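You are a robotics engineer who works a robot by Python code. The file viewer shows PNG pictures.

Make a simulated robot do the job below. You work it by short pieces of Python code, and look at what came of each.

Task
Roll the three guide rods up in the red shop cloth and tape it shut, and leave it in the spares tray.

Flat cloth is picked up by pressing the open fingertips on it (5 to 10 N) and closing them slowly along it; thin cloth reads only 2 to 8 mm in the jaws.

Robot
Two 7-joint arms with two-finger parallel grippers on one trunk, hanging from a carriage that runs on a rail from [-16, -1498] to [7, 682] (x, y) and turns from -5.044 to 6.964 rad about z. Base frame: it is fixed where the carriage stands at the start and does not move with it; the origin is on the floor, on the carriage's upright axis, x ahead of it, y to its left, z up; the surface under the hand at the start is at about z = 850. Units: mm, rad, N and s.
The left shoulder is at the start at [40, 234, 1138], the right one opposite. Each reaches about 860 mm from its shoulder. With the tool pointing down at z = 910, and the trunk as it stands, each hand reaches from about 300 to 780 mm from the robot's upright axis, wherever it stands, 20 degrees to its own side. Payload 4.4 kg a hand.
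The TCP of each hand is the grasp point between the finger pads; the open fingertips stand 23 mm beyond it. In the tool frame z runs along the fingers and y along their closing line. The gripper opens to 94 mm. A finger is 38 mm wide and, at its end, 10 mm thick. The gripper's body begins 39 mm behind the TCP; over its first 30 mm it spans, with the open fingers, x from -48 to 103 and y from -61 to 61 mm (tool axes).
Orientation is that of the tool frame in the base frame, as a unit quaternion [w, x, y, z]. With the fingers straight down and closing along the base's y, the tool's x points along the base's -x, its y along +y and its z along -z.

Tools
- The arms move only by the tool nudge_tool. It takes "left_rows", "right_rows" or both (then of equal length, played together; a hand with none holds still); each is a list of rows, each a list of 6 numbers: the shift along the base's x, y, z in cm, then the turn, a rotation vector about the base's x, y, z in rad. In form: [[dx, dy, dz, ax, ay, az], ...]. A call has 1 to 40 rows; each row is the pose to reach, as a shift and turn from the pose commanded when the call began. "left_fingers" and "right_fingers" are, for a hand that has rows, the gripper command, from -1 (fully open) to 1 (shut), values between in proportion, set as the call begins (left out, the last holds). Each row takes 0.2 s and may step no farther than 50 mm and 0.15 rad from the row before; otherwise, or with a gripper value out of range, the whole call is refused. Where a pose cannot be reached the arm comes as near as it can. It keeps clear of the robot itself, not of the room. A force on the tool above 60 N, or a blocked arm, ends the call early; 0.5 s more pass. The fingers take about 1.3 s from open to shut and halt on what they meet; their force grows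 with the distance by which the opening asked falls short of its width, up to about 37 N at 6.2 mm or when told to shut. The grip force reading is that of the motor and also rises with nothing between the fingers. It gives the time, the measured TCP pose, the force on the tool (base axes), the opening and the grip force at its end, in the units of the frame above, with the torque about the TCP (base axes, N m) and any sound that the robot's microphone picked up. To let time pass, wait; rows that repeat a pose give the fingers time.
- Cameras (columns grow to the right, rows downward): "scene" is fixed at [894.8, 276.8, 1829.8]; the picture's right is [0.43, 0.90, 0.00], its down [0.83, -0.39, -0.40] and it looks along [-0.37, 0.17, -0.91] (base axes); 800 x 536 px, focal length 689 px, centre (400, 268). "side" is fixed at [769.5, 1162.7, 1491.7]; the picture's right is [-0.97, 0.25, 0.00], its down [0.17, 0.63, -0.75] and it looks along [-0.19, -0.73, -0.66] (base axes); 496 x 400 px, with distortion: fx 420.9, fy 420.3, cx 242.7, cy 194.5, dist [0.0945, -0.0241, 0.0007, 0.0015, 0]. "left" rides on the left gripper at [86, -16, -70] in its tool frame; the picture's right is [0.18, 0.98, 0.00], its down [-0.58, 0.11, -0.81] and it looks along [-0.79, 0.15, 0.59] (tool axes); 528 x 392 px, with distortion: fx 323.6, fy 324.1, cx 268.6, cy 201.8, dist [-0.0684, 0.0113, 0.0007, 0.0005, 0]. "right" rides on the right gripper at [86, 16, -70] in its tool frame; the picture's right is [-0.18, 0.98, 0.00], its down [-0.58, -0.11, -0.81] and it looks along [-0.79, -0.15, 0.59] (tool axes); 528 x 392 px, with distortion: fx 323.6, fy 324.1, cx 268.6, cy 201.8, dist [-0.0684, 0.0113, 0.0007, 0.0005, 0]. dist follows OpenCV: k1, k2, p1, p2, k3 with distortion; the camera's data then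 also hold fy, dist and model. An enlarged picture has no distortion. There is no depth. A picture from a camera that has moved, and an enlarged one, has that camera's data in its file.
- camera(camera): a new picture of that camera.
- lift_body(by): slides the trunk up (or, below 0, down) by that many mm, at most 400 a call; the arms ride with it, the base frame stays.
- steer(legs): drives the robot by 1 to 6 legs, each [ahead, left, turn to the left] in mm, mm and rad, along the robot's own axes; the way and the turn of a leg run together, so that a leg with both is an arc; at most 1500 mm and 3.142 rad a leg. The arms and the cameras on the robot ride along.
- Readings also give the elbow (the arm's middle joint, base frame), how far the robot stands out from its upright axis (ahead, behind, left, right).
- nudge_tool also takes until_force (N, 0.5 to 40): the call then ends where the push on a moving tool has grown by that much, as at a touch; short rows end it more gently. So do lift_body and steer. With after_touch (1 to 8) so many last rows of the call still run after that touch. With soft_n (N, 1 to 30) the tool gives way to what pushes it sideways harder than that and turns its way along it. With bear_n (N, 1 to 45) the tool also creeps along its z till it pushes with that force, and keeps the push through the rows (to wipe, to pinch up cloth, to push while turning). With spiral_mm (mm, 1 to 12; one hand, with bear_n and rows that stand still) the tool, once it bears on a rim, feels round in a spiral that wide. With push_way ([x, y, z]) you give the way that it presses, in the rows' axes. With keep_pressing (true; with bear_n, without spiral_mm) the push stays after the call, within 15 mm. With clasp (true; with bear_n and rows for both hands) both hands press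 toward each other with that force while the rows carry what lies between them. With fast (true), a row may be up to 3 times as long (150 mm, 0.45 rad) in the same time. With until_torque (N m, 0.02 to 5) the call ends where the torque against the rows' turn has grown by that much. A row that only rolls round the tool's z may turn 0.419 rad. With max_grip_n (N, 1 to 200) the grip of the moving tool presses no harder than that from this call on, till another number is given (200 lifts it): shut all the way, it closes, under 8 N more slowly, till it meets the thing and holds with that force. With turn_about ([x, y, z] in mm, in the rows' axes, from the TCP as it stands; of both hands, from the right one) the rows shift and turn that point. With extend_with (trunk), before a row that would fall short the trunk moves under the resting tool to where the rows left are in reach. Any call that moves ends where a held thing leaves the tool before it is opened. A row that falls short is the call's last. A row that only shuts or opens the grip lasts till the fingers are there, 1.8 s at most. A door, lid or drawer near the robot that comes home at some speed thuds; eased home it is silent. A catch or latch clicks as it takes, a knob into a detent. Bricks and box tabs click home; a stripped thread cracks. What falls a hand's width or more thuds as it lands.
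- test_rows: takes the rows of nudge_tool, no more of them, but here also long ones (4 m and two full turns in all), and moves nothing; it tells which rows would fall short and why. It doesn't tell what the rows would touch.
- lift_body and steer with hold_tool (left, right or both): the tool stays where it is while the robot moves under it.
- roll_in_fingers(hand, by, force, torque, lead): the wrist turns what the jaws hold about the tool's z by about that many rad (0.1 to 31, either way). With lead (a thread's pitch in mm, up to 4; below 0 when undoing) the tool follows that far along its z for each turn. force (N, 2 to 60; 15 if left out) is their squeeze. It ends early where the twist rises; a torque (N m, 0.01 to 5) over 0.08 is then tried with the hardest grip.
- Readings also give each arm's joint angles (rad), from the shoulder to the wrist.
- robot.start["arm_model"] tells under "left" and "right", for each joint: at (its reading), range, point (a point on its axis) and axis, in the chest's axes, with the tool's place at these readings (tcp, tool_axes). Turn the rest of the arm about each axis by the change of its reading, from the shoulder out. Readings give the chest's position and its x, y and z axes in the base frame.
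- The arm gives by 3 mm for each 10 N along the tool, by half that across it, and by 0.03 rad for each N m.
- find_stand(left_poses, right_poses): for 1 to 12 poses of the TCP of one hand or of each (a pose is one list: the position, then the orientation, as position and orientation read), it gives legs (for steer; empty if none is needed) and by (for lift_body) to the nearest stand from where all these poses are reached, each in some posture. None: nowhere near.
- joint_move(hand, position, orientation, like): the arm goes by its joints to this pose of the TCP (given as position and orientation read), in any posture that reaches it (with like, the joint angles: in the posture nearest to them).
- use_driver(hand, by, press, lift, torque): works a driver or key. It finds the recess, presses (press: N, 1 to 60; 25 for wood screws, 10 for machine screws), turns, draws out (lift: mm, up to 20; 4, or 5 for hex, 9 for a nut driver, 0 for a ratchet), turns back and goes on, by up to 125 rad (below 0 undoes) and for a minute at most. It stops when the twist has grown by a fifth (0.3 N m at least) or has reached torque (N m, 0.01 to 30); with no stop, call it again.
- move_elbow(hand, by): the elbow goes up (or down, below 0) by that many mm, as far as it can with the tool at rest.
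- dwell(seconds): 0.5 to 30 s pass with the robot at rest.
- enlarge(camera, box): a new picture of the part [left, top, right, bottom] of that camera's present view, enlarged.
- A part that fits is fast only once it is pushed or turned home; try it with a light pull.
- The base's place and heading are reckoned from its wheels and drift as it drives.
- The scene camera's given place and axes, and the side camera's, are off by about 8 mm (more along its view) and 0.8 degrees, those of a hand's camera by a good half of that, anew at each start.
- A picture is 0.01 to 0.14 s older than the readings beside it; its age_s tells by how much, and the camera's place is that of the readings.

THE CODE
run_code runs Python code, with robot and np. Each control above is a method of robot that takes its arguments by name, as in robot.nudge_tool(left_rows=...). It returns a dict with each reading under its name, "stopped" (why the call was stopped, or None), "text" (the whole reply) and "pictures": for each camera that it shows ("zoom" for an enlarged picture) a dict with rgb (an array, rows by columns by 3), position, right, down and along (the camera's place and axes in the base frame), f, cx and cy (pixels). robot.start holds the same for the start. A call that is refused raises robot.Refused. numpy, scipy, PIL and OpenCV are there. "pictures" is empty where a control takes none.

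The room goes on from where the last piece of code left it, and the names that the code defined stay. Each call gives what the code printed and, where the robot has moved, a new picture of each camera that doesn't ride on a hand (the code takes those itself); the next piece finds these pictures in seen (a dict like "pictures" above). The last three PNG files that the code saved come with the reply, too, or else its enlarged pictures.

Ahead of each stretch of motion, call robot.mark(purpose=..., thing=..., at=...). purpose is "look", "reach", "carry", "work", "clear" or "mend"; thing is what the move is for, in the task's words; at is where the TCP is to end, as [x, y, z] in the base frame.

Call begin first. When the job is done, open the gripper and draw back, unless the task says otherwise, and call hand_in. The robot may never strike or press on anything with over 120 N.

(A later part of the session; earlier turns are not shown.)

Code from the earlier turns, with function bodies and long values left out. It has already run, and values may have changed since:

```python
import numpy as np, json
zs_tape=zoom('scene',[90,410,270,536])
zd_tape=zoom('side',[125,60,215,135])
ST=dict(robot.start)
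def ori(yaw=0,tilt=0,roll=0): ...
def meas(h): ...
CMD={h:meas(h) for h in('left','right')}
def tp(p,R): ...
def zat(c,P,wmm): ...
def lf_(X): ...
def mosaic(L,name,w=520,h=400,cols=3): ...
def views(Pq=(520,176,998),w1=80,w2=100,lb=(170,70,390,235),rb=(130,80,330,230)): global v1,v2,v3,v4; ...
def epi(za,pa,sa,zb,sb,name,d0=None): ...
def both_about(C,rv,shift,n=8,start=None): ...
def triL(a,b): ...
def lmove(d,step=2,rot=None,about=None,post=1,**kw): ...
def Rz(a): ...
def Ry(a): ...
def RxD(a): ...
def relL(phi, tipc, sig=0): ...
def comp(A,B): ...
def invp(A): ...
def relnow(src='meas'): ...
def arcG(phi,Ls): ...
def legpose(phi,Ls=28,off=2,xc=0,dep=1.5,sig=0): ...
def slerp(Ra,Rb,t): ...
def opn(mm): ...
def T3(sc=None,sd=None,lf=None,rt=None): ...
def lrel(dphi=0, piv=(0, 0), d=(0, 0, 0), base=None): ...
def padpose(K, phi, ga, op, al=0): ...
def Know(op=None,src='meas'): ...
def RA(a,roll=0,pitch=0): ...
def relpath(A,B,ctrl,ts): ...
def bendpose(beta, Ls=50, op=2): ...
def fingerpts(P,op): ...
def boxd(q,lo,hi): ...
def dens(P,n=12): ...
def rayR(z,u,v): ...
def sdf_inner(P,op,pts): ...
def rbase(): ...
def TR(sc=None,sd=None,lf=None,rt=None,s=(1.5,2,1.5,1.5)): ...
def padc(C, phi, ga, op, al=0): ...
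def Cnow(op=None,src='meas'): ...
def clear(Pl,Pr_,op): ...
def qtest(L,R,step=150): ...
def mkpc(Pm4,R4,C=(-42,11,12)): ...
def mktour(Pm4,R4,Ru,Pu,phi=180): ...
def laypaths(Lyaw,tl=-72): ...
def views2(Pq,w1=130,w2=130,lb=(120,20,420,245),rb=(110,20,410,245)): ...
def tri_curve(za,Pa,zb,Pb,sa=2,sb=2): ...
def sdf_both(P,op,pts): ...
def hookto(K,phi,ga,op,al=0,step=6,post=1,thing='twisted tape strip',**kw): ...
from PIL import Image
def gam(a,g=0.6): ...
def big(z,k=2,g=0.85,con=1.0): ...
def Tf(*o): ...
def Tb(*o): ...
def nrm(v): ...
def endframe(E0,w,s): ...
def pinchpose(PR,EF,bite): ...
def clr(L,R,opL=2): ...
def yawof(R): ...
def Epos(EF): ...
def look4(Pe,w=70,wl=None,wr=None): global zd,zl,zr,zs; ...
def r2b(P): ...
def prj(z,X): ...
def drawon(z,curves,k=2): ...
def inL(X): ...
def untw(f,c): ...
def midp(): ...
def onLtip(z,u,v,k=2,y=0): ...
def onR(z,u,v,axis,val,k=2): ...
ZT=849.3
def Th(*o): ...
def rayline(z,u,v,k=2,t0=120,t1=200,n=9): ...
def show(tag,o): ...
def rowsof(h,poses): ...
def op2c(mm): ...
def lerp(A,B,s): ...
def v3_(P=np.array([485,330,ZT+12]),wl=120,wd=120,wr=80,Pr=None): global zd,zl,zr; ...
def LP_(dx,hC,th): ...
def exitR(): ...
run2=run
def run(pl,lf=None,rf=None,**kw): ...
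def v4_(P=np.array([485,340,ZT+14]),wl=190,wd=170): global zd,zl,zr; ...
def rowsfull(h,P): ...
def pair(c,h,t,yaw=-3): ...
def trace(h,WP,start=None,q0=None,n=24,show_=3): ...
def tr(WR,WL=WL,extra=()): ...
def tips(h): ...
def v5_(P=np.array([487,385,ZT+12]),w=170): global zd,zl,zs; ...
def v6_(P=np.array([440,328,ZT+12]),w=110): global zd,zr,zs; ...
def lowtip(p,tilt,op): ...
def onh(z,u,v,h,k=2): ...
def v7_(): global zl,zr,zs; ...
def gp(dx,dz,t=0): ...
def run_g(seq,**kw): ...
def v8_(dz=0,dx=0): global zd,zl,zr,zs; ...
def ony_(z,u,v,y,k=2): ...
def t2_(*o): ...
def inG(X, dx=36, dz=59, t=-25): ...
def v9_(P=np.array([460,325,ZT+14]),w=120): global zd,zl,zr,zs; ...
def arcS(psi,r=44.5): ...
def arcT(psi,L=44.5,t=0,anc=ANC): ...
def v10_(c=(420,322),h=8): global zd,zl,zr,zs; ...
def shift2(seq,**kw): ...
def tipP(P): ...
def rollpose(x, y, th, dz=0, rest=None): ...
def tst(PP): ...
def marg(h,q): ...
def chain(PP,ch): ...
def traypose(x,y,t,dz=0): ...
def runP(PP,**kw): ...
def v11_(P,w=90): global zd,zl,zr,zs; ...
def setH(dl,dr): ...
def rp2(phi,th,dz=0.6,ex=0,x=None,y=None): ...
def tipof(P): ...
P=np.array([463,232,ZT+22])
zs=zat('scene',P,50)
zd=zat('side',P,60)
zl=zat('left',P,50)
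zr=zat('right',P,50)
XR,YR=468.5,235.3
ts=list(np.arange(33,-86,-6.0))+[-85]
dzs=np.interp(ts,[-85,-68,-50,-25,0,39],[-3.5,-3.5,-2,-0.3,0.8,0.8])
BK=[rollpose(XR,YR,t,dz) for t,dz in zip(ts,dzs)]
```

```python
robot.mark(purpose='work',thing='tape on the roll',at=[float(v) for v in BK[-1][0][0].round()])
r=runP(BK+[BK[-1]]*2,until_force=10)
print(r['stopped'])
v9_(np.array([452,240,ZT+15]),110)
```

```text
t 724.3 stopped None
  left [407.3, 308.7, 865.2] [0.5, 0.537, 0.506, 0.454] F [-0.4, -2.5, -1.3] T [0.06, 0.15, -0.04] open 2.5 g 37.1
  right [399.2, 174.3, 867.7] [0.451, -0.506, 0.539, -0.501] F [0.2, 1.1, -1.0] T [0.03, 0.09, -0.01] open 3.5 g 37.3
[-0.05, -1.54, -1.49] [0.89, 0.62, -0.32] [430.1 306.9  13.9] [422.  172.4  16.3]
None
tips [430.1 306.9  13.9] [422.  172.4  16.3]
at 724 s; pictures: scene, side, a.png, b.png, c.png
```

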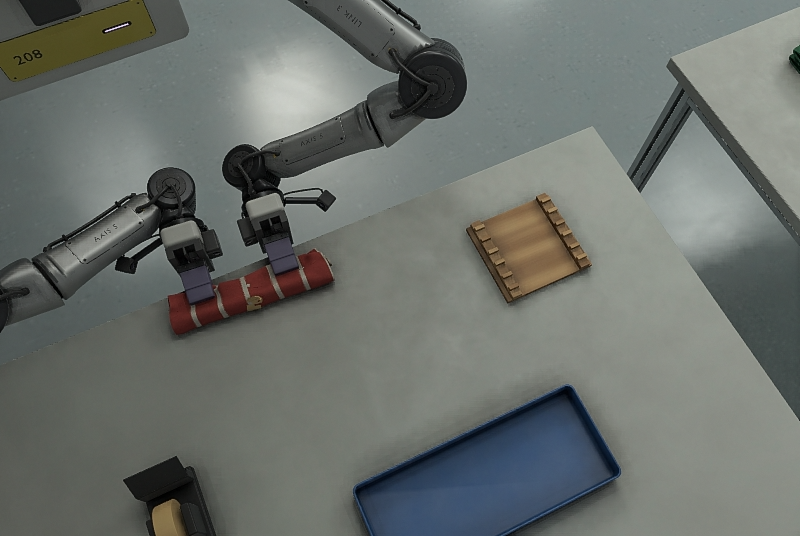

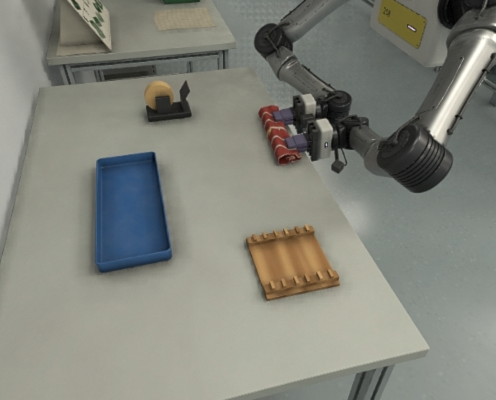

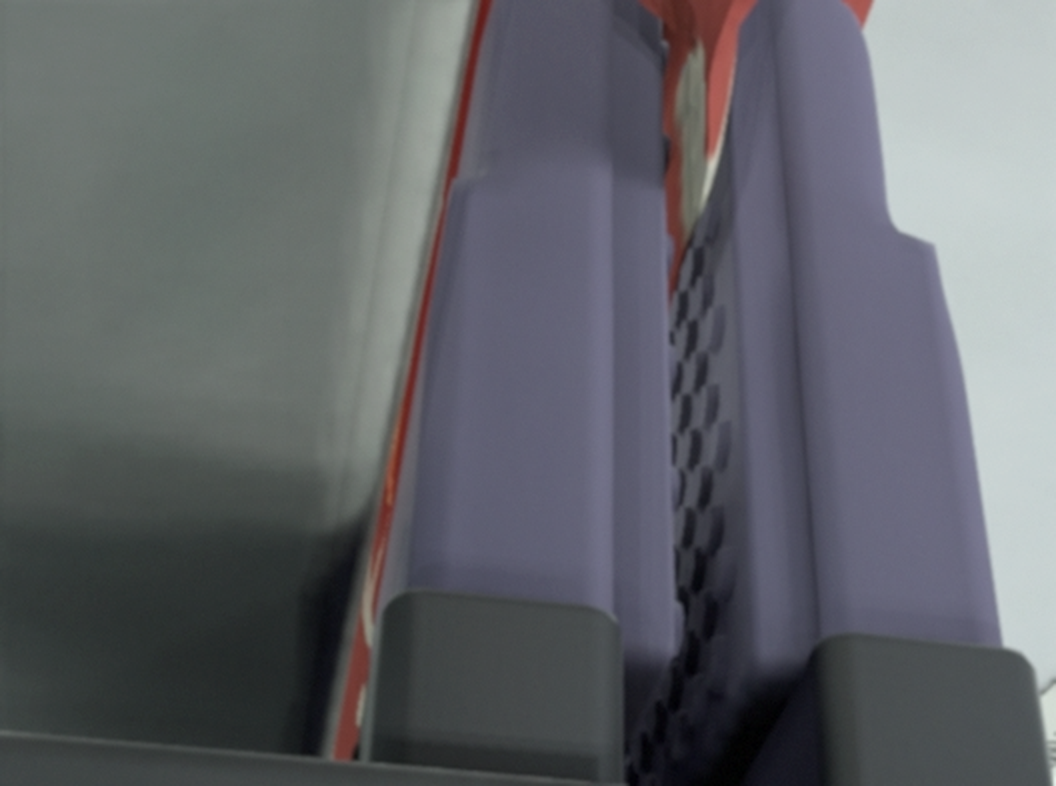

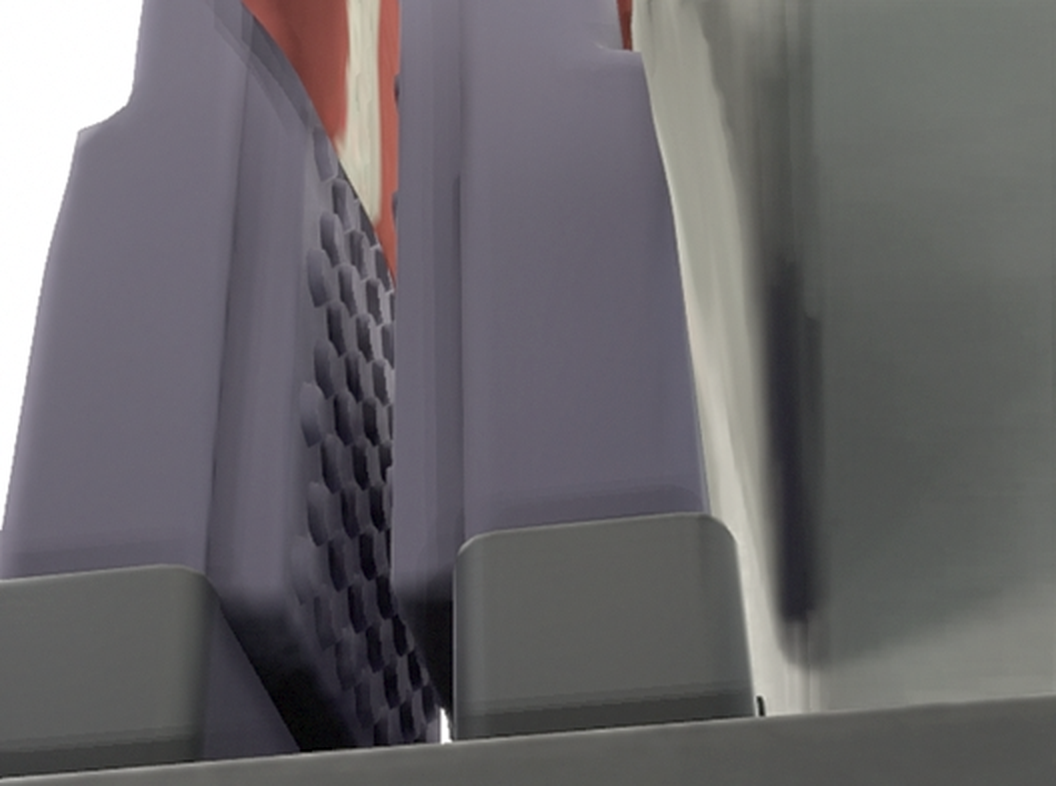

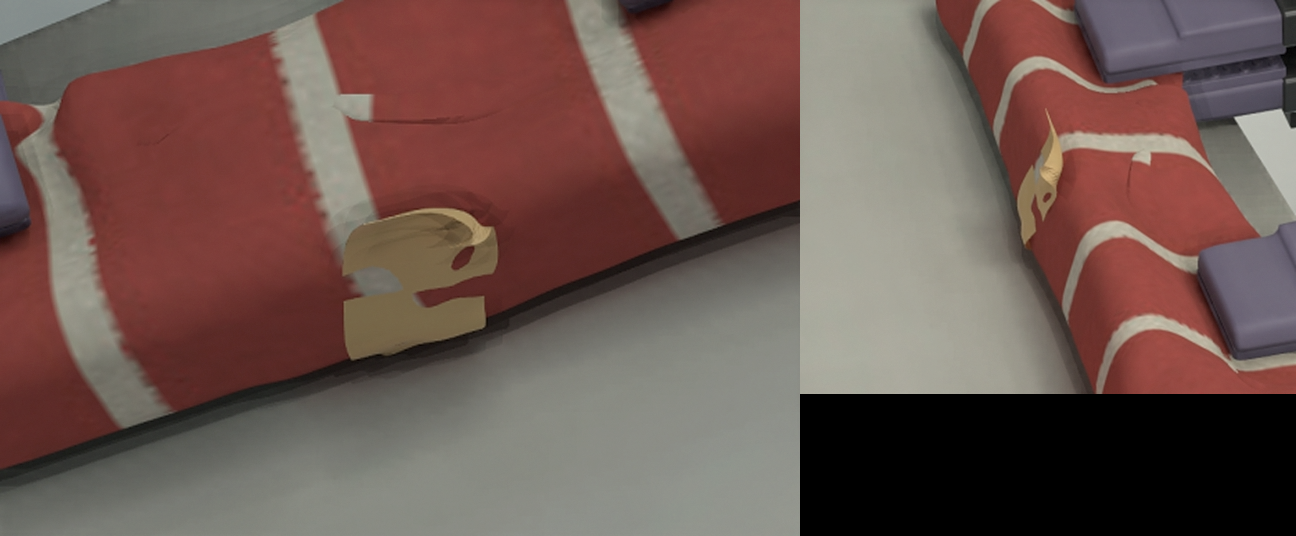

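```python
P=np.array([462,243,ZT+18])
zs=zat('scene',P,55); big(zs,1,0.55).save('a.png')
zd=zat('side',P,65); big(zd,2,0.55).save('b.png')
z1=zat('scene',np.array([452,236,ZT+10]),300); big(z1,1,0.55).save('c.png')
```

```text
at 724 s; pictures: a.png, b.png, c.png
```

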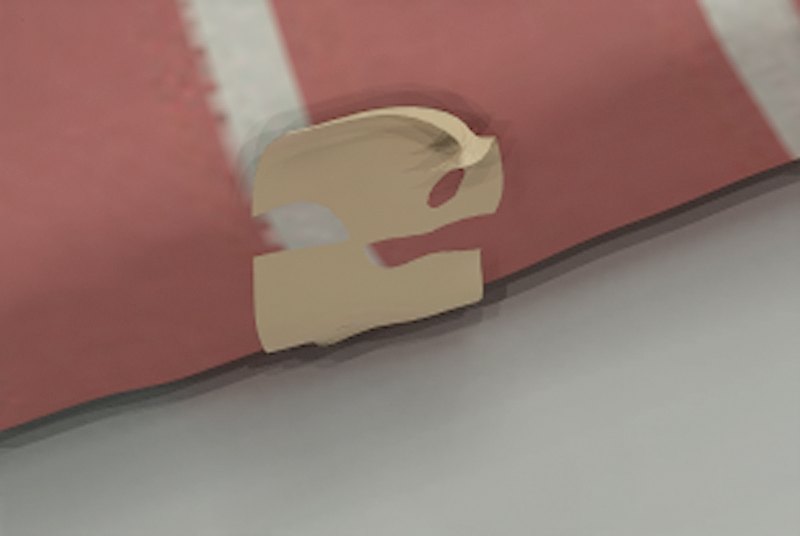

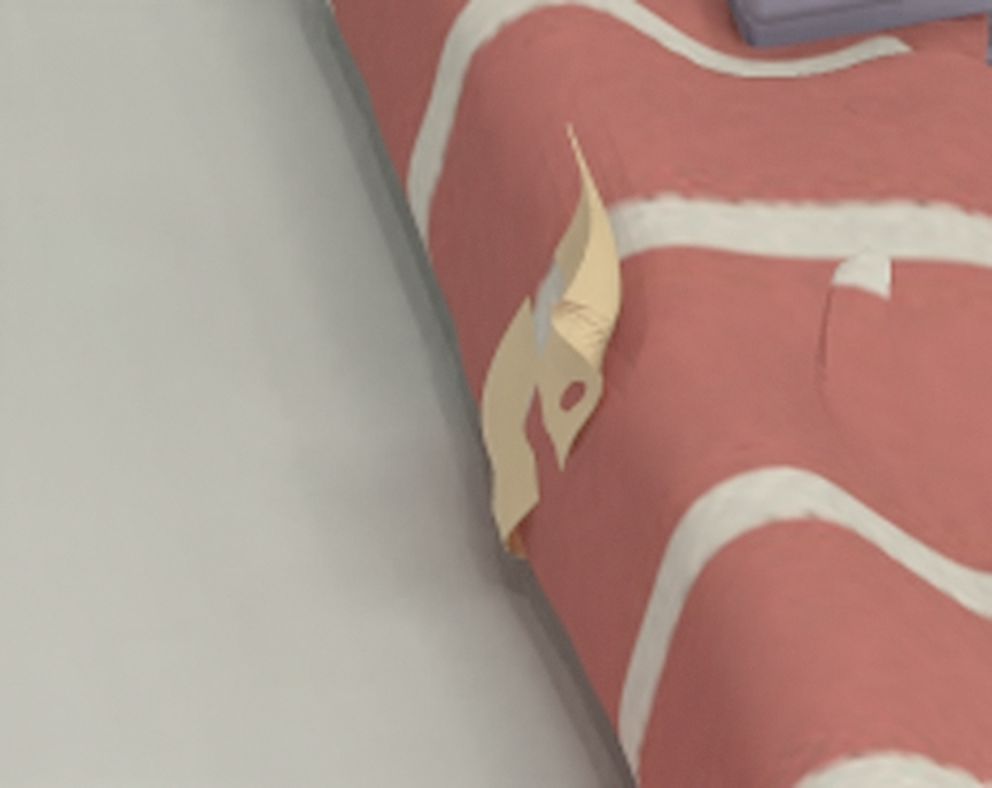

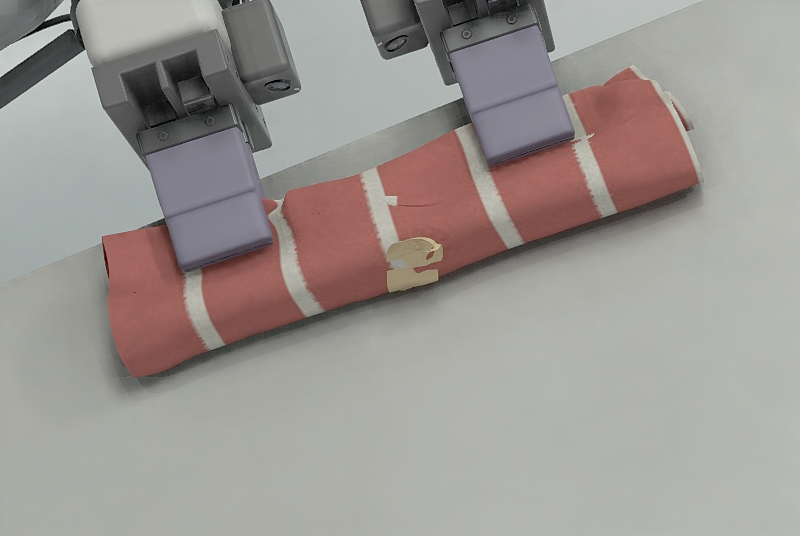

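```python
for a,b in [((285,135),(570,123)),((253,215),(556,262)),((255,255),(528,297)),((266,352),(483,400)),((480,250),(538,497)),((497,212),(562,470)),((481,300),(503,545)),((447,188),(573,395)),((497,138),(603,378)),((465,165),(553,312))]:
    print(a,t2_((zs,*a,1),(zd,*b,2)))
zl=zat('left',np.array([440,238,ZT+4]),50); zr=zat('right',np.array([436,232,ZT+4]),50)
big(zl,2,0.5).save('a.png'); big(zr,2,0.6).save('b.png')
zd2=zat('side',np.array([452,362,ZT+15]),100); big(zd2,2,0.55).save('c.png')
```

```text
(285, 135) (array([455.2, 238.6,  43.4]), [0.0, 0.0])
(253, 215) (array([453.5, 232.4,  25.5]), [0.3, 0.3])
(255, 255) (array([455.4, 231. ,  21.4]), [0.3, 0.3])
(266, 352) (array([458.8, 228. ,   9.1]), [0.3, 0.3])
(480, 250) (array([460.2, 249.9,  13.3]), [0.2, 0.2])
(497, 212) (array([459.2, 252.9,  17.7]), [0.1, 0.1])
(481, 300) (array([462.5, 248.1,   7.6]), [0.2, 0.2])
(447, 188) (array([457.4, 249.6,  23.1]), [0.1, 0.1])
(497, 138) (array([457. , 255.7,  28.5]), [0.0, 0.0])
(465, 165) (array([460.6, 252.2,  33.5]), [0.0, 0.0])
at 724 s; pictures: a.png, b.png, c.png
```

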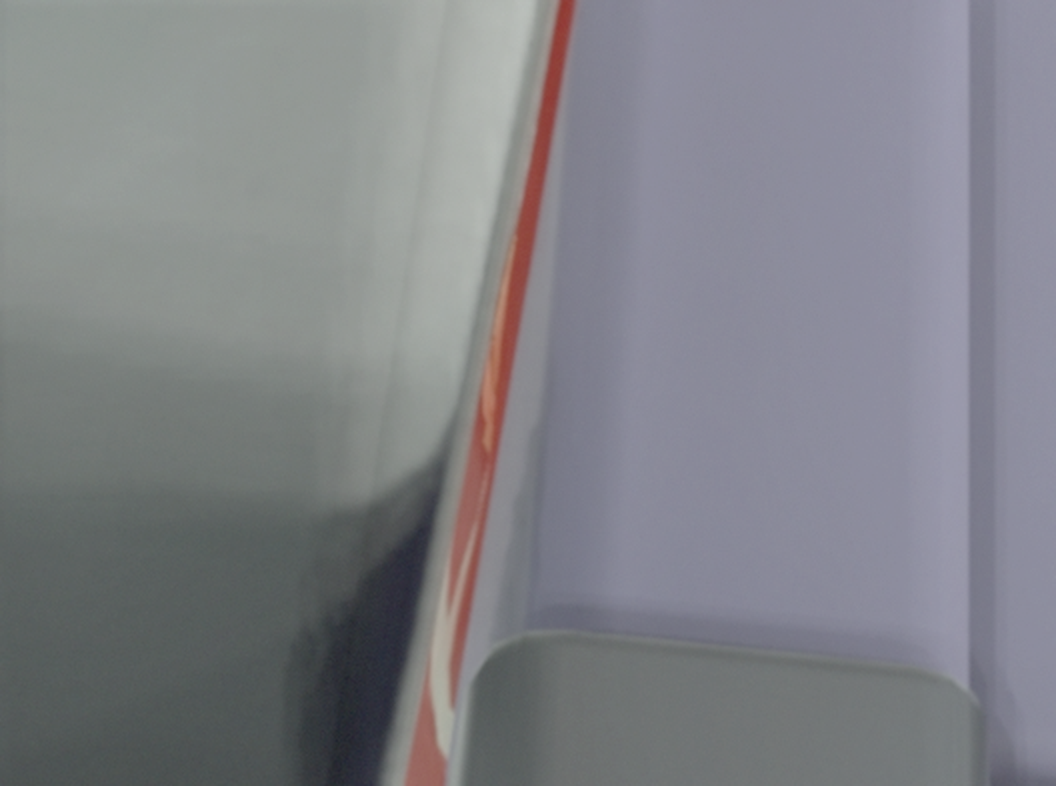

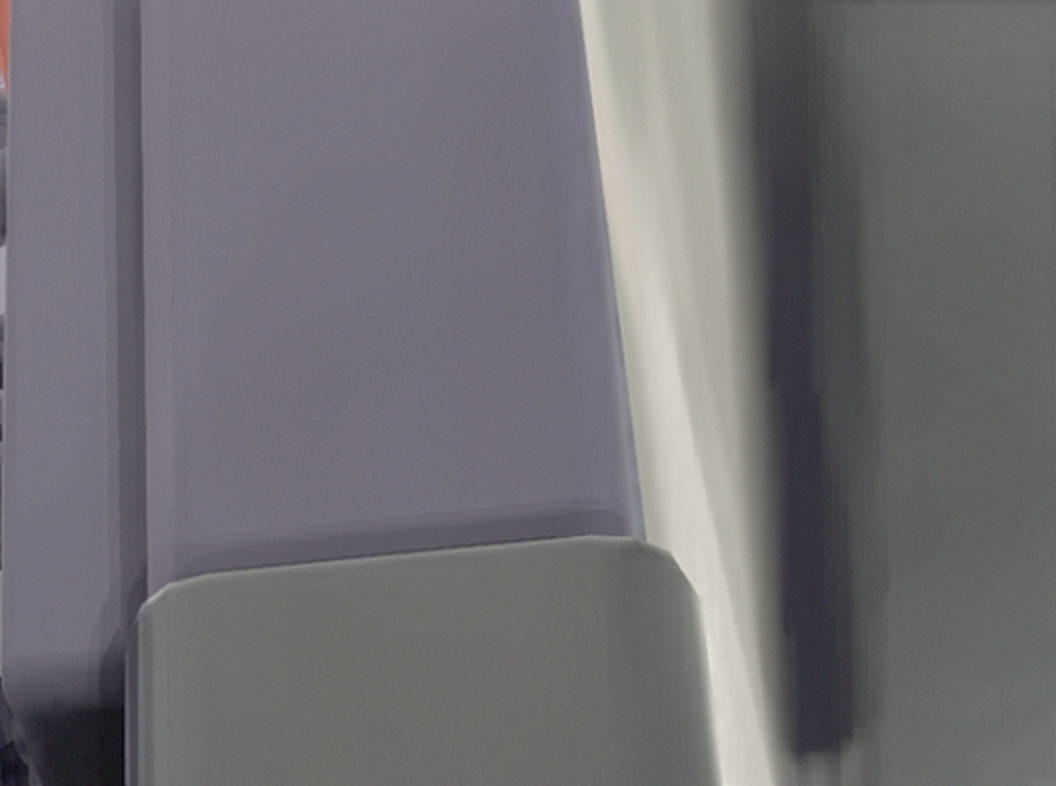

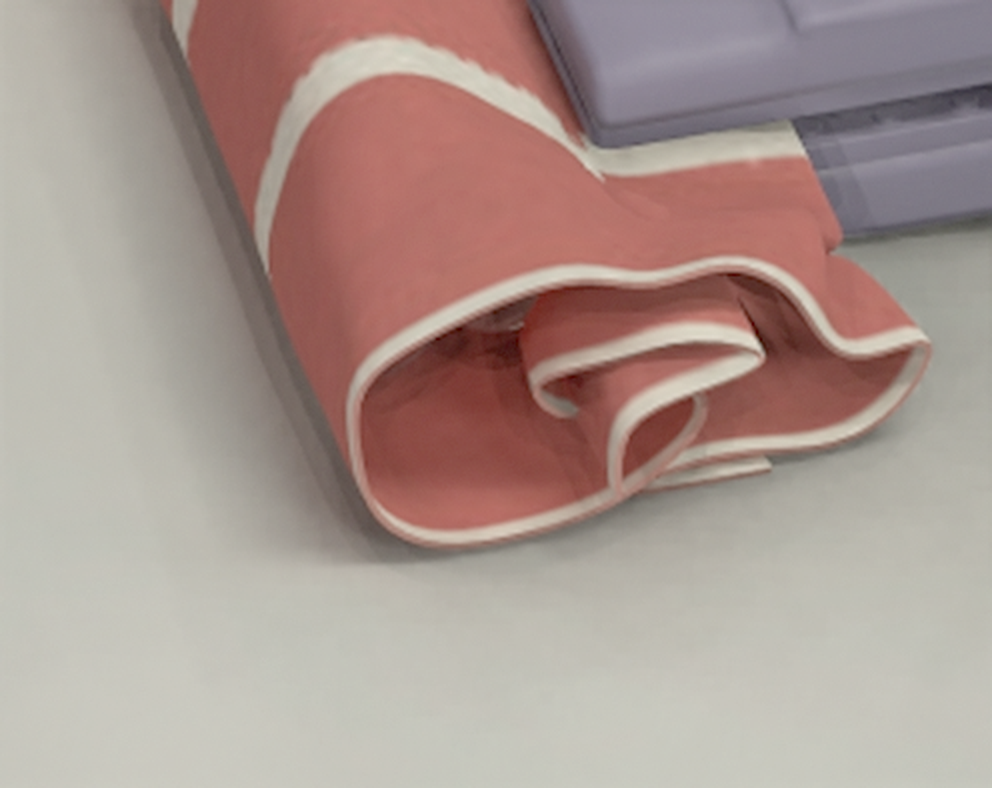

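```python
for uv in [(655,490),(770,468),(440,543),(850,440)]:
    print(uv,onh(zd2,*uv,1.5))
print(onh(zd2,350,420,12),onh(zd2,925,340,15))
for uv in [(515,238),(490,340),(487,450)]: print(uv,ony_(zl,*uv,238), onh(zl,*uv,2))
print(zl['position'])
```

```text
(655, 490) [436.7 362.6   1.5]
(770, 468) [424.2 362.1   1.5]
(440, 543) [460.7 365.6   1.5]
(850, 440) [414.6 359.7   1.5]
[468.  356.8  12. ] [408.8 362.5  15. ]
(515, 238) [449.  238.    1.4] [379.5 344.9   2. ]
(490, 340) [442.9 238.    1.2] [370.8 355.7   2. ]
(487, 450) [436.7 238.    2.1] [489.4 146.4   2. ]
[343.  398.6 854.1]
at 724 s; pictures: none, as the robot has not moved
```

```python
import linecache
print(rollpose.__code__.co_filename, run.__code__.co_filename, ori.__code__.co_filename)
zs=zat('scene',np.array([690,48,ZT+50]),200); big(zs,1,0.6).save('a.png')
zd=zat('side',np.array([690,48,ZT+50]),220); big(zd,2,0.6).save('b.png')
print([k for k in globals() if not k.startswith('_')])
```

```text
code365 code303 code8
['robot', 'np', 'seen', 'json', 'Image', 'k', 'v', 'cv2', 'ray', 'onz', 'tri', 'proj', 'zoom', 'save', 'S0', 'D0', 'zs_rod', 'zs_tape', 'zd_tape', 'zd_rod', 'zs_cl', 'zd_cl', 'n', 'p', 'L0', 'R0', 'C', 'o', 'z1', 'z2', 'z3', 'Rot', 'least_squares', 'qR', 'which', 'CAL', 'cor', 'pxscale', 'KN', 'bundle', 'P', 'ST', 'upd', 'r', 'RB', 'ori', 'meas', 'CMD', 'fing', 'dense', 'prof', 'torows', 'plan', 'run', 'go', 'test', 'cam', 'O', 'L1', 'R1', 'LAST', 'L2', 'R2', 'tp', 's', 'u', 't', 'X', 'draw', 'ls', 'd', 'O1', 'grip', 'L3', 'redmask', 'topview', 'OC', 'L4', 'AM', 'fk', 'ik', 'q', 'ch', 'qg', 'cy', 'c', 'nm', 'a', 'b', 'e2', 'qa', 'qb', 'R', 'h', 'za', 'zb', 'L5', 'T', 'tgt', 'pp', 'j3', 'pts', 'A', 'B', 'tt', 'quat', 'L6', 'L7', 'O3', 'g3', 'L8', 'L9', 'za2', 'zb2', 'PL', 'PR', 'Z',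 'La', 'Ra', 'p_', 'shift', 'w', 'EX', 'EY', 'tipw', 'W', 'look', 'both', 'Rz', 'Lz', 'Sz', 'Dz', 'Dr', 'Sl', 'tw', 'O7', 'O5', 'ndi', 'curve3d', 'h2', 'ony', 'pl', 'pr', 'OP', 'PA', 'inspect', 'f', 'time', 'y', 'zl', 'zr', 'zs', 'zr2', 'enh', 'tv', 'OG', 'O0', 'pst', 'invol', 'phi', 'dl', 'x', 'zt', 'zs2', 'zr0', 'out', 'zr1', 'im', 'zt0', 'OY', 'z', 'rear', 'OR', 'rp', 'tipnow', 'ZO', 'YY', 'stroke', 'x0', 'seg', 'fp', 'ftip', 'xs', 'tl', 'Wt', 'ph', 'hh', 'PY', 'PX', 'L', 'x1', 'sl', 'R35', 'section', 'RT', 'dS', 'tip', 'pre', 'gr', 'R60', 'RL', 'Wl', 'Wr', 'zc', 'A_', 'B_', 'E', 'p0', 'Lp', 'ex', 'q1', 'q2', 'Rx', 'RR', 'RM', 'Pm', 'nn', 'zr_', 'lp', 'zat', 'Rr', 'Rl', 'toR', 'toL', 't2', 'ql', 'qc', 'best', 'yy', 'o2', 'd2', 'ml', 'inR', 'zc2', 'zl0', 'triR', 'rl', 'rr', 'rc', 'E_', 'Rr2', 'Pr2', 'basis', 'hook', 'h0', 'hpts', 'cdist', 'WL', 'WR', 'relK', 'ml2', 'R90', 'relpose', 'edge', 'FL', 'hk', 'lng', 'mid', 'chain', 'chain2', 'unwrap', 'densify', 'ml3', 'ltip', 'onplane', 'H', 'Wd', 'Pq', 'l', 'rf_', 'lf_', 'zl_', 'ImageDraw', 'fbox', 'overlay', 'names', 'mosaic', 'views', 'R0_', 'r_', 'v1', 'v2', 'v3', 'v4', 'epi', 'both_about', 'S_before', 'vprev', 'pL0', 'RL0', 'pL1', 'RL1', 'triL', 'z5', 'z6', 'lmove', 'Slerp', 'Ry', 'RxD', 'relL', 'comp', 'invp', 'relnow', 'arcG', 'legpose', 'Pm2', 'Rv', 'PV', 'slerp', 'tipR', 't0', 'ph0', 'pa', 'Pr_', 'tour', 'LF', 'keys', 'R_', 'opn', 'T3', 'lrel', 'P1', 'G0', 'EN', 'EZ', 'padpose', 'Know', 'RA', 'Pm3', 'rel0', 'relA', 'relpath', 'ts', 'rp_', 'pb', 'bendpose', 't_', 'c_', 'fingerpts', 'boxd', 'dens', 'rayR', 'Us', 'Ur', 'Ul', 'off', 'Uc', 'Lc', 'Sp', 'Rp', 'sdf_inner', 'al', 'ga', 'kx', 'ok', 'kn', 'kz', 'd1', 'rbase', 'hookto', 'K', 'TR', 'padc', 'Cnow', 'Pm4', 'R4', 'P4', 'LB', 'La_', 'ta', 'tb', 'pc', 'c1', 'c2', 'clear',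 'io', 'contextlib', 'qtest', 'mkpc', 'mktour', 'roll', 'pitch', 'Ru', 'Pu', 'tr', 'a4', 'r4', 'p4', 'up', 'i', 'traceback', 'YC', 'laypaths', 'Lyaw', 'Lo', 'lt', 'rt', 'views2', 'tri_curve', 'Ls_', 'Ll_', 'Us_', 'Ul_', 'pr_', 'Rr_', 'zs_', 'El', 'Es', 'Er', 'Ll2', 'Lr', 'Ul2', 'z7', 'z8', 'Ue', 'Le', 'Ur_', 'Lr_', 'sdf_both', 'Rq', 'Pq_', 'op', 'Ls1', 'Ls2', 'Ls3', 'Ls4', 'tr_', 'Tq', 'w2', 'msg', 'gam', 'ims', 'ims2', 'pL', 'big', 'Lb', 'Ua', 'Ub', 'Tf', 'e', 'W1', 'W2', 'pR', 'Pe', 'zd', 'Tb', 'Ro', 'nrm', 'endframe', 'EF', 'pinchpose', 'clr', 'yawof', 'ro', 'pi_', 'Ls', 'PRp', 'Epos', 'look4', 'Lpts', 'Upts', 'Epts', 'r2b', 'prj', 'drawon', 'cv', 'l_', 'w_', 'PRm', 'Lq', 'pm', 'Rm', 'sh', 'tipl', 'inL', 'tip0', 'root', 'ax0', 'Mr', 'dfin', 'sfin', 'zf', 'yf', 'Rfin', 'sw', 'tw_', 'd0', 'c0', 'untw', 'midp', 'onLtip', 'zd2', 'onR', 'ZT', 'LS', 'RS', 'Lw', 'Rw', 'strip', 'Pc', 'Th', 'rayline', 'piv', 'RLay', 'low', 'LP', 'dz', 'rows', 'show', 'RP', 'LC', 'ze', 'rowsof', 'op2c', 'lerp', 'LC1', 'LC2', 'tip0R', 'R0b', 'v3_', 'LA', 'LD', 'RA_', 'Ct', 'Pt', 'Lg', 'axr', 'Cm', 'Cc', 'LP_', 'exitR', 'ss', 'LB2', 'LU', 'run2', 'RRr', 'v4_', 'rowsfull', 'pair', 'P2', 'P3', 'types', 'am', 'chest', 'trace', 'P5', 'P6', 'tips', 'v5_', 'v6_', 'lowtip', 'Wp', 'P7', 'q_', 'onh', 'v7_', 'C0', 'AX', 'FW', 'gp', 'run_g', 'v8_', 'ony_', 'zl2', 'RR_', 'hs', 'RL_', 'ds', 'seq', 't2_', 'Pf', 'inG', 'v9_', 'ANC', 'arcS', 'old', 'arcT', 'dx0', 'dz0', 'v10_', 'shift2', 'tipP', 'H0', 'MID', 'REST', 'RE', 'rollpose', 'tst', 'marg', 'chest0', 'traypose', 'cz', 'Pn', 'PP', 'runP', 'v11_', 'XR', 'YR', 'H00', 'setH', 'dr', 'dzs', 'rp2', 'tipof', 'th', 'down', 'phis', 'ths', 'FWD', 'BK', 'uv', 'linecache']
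at 724 s; pictures: a.png, b.png
```

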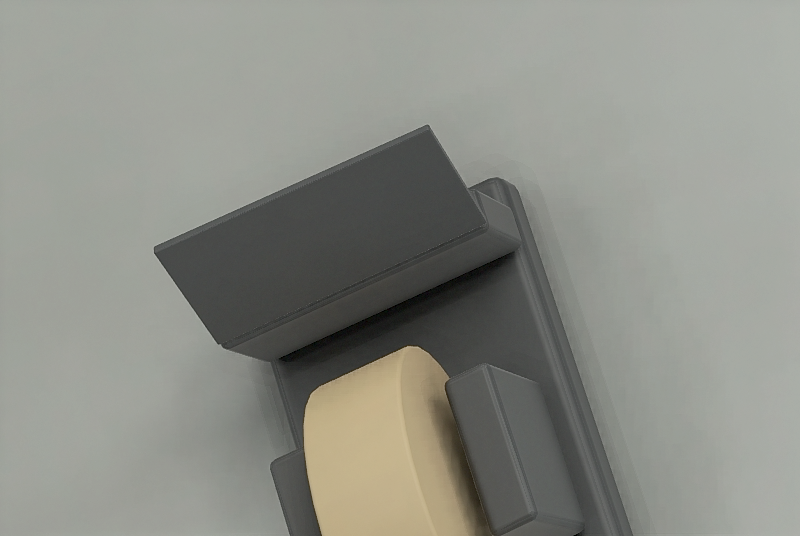

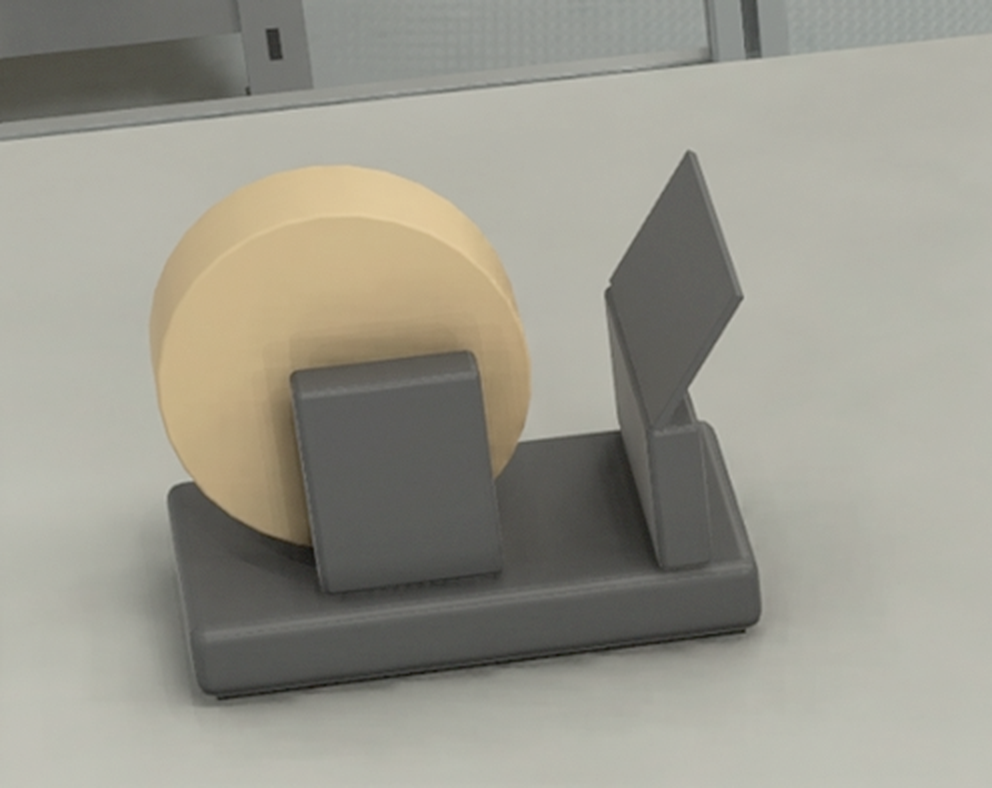

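```python
big(zs_tape,1).save('a.png'); big(zd_tape,2).save('b.png')
ks=[k for k in linecache.cache if k.startswith('code')]; print(len(ks),ks[:3],ks[-3:])
```

```text
397 ['code0', 'code1', 'code2'] ['code394', 'code395', 'code396']
at 724 s; pictures: a.png, b.png
```

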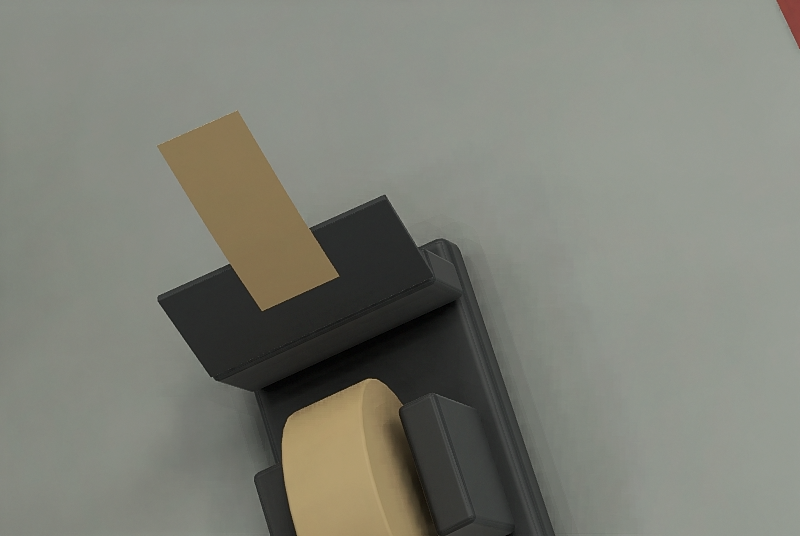

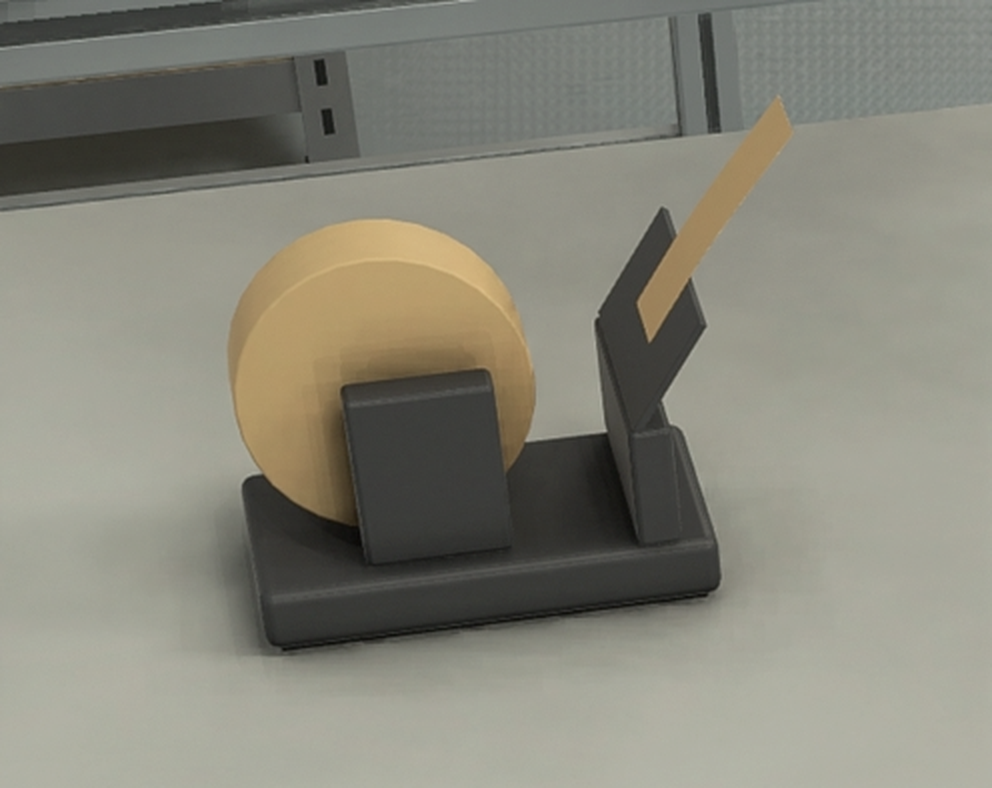

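```python
for h in('left','right'): CMD[h]=meas(h)
RL0=CMD['left'][1]; t0=tipP(CMD['left']); RR0=CMD['right'][1]; r0=tipP(CMD['right'])
Lp=[tp(t0+d,RL0) for d in [(0,0,1.5),(-0.5,0,3.5),(-1,0,5),(-2,0,5.5),(-6,0.3,6),(-13,0.8,7),(-21,1.3,9),(-28,2,14),(-32,2,22)]]
Rp=[tp(r0+[0,0,-z],RR0) for z in np.linspace(0.3,2.2,len(Lp))]
robot.mark(purpose='clear',thing='the rolled cloth, to free a finger for the tape',at=[float(v) for v in Lp[-1][0].round()])
r=run2(Lp,Rp,lf=12,rf=None,until_force=10)
v9_(np.array([448,243,ZT+15]),130)
```

```text
t 725.4 stopped stopped in row 3 (left hand): the force on the tool changed by as much as was asked; the commanded pose now lies on the row's line, as far along as the tool got
  left [407.2, 307.2, 870.3] [0.499, 0.536, 0.506, 0.457] F [0.3, -0.7, 3.1] T [0.07, 0.02, 0.01] open 11.8 g 0.0
  right [399.1, 174.5, 867.5] [0.451, -0.506, 0.539, -0.501] F [0.2, -0.1, -2.8] T [0.02, 0.1, 0.0] open 3.5 g 36.6
tips [430.1 305.5  19. ] [421.9 172.6  16.1]
at 726 s; pictures: scene, side, a.png, b.png, c.png
```

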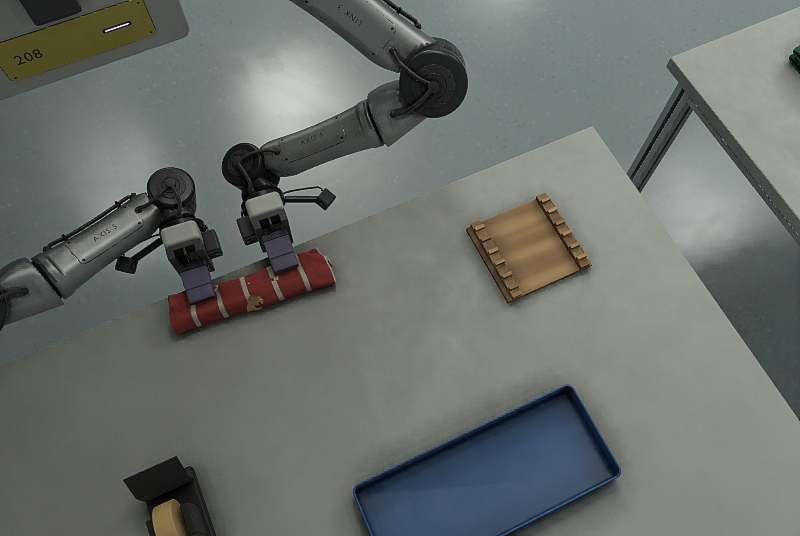

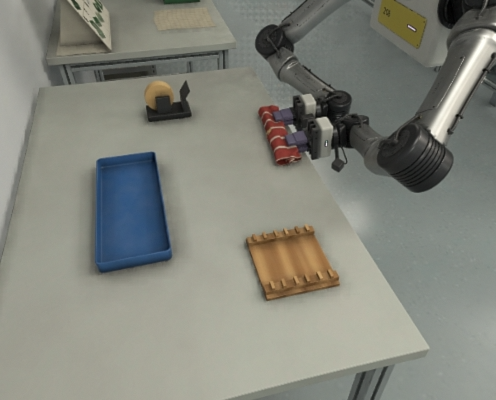

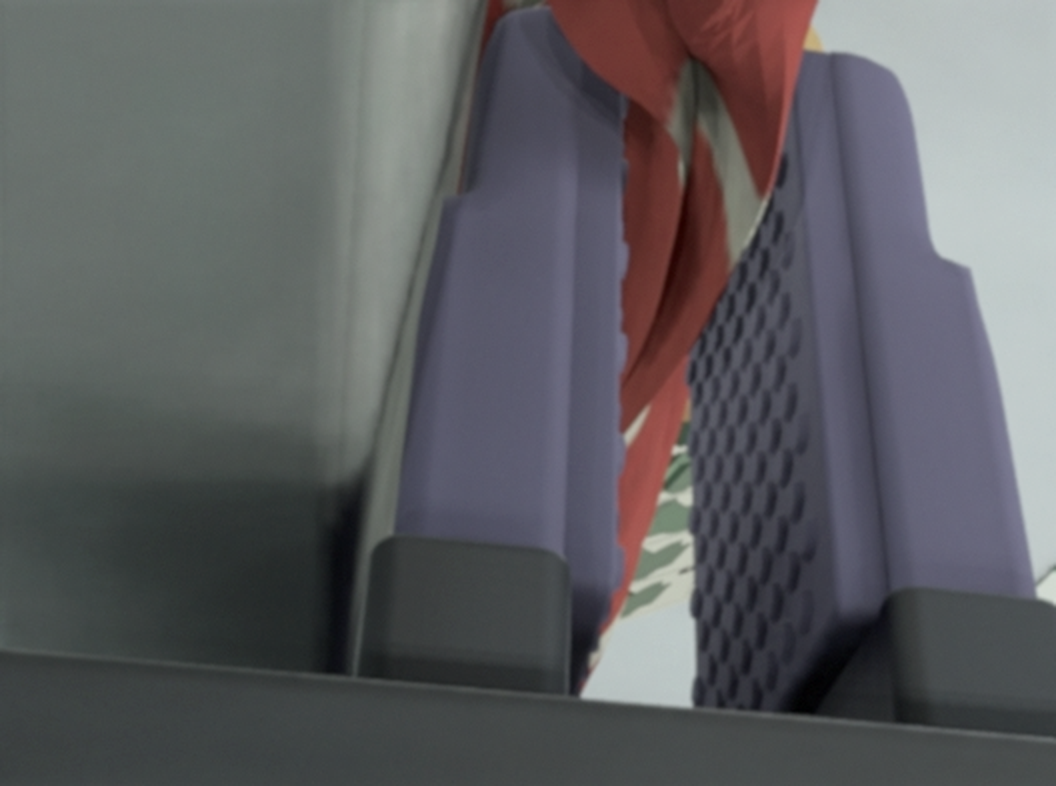

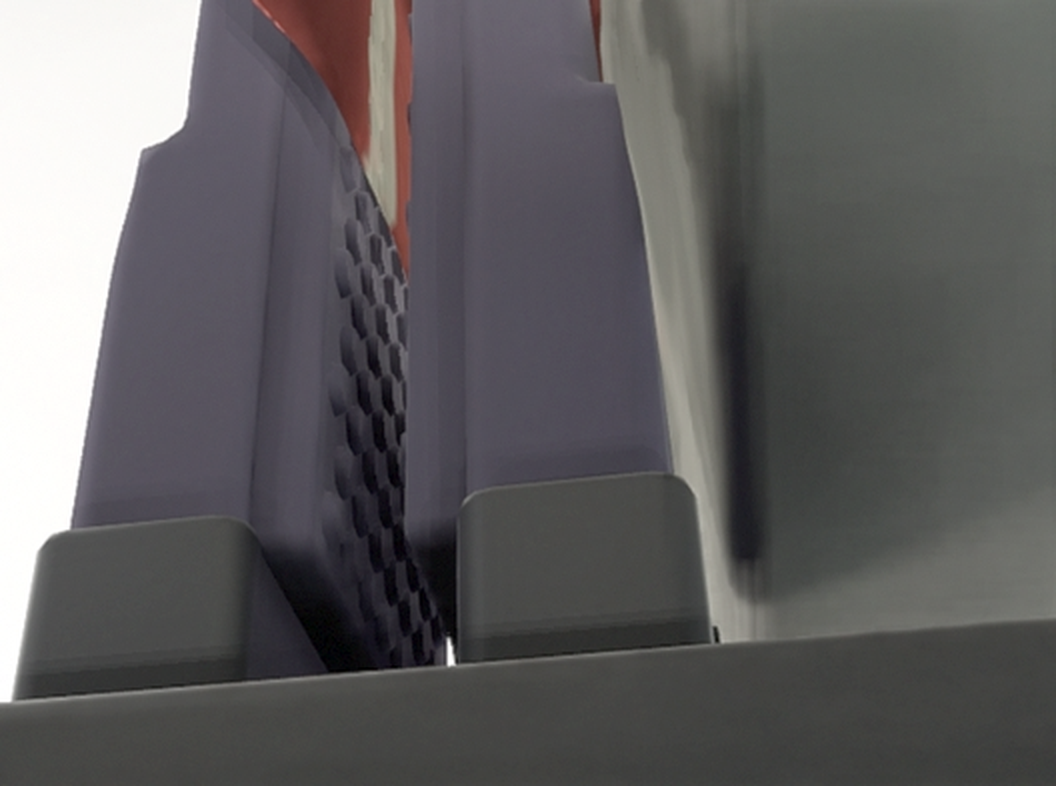

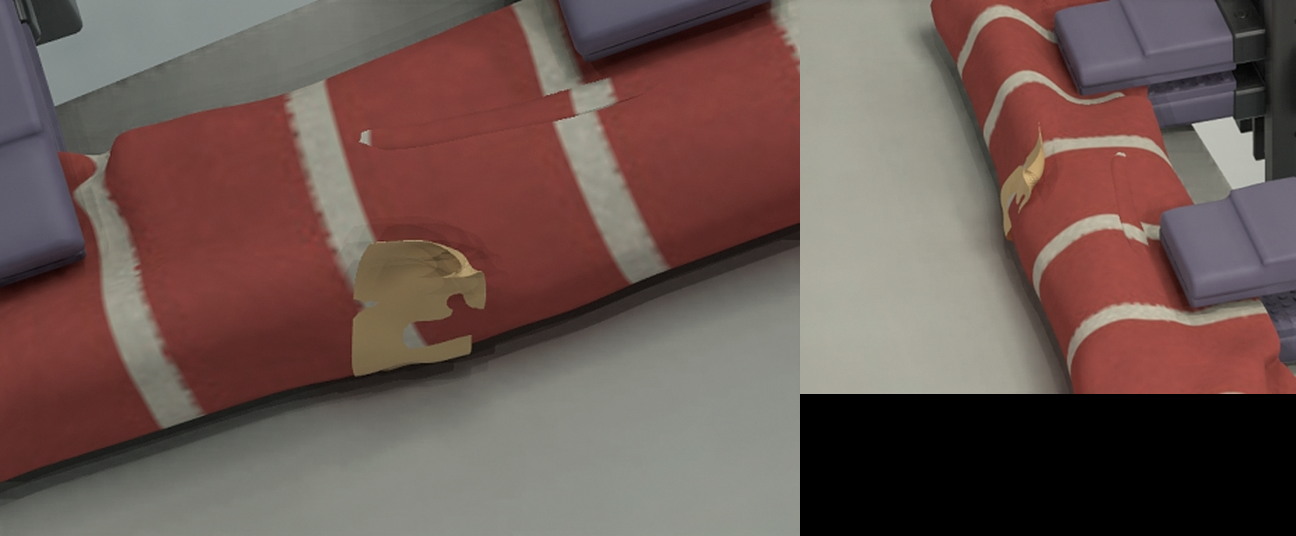

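```python
for h in('left','right'): CMD[h]=meas(h)
RL0=CMD['left'][1]; t0=tipP(CMD['left']); RR0=CMD['right'][1]; r0=tipP(CMD['right'])
Lp=[tp(t0+d,RL0) for d in [(-1,0,1.5),(-4,0.2,2.5),(-9,0.5,3.2),(-16,1,4),(-23,1.4,6),(-29,2,11),(-32,2,19)]]
Rp=[tp(r0+[0,0,-z],RR0) for z in np.linspace(0.2,1.5,len(Lp))]
r=run2(Lp,Rp,lf=None,rf=None,until_force=12)
v9_(np.array([448,243,ZT+15]),130)
```

```text
t 731.9 stopped None
  left [375.7, 308.1, 888.2] [0.499, 0.537, 0.506, 0.455] F [1.4, 0.3, -0.2] T [0.0, 0.02, 0.01] open 12.6 g 0.1
  right [398.8, 174.9, 865.5] [0.451, -0.506, 0.539, -0.501] F [0.6, 1.1, -2.1] T [0.01, 0.08, 0.01] open 3.5 g 37.0
tips [398.5 306.4  36.9] [421.6 173.   14.1]
at 732 s; pictures: scene, side, a.png, b.png, c.png
```

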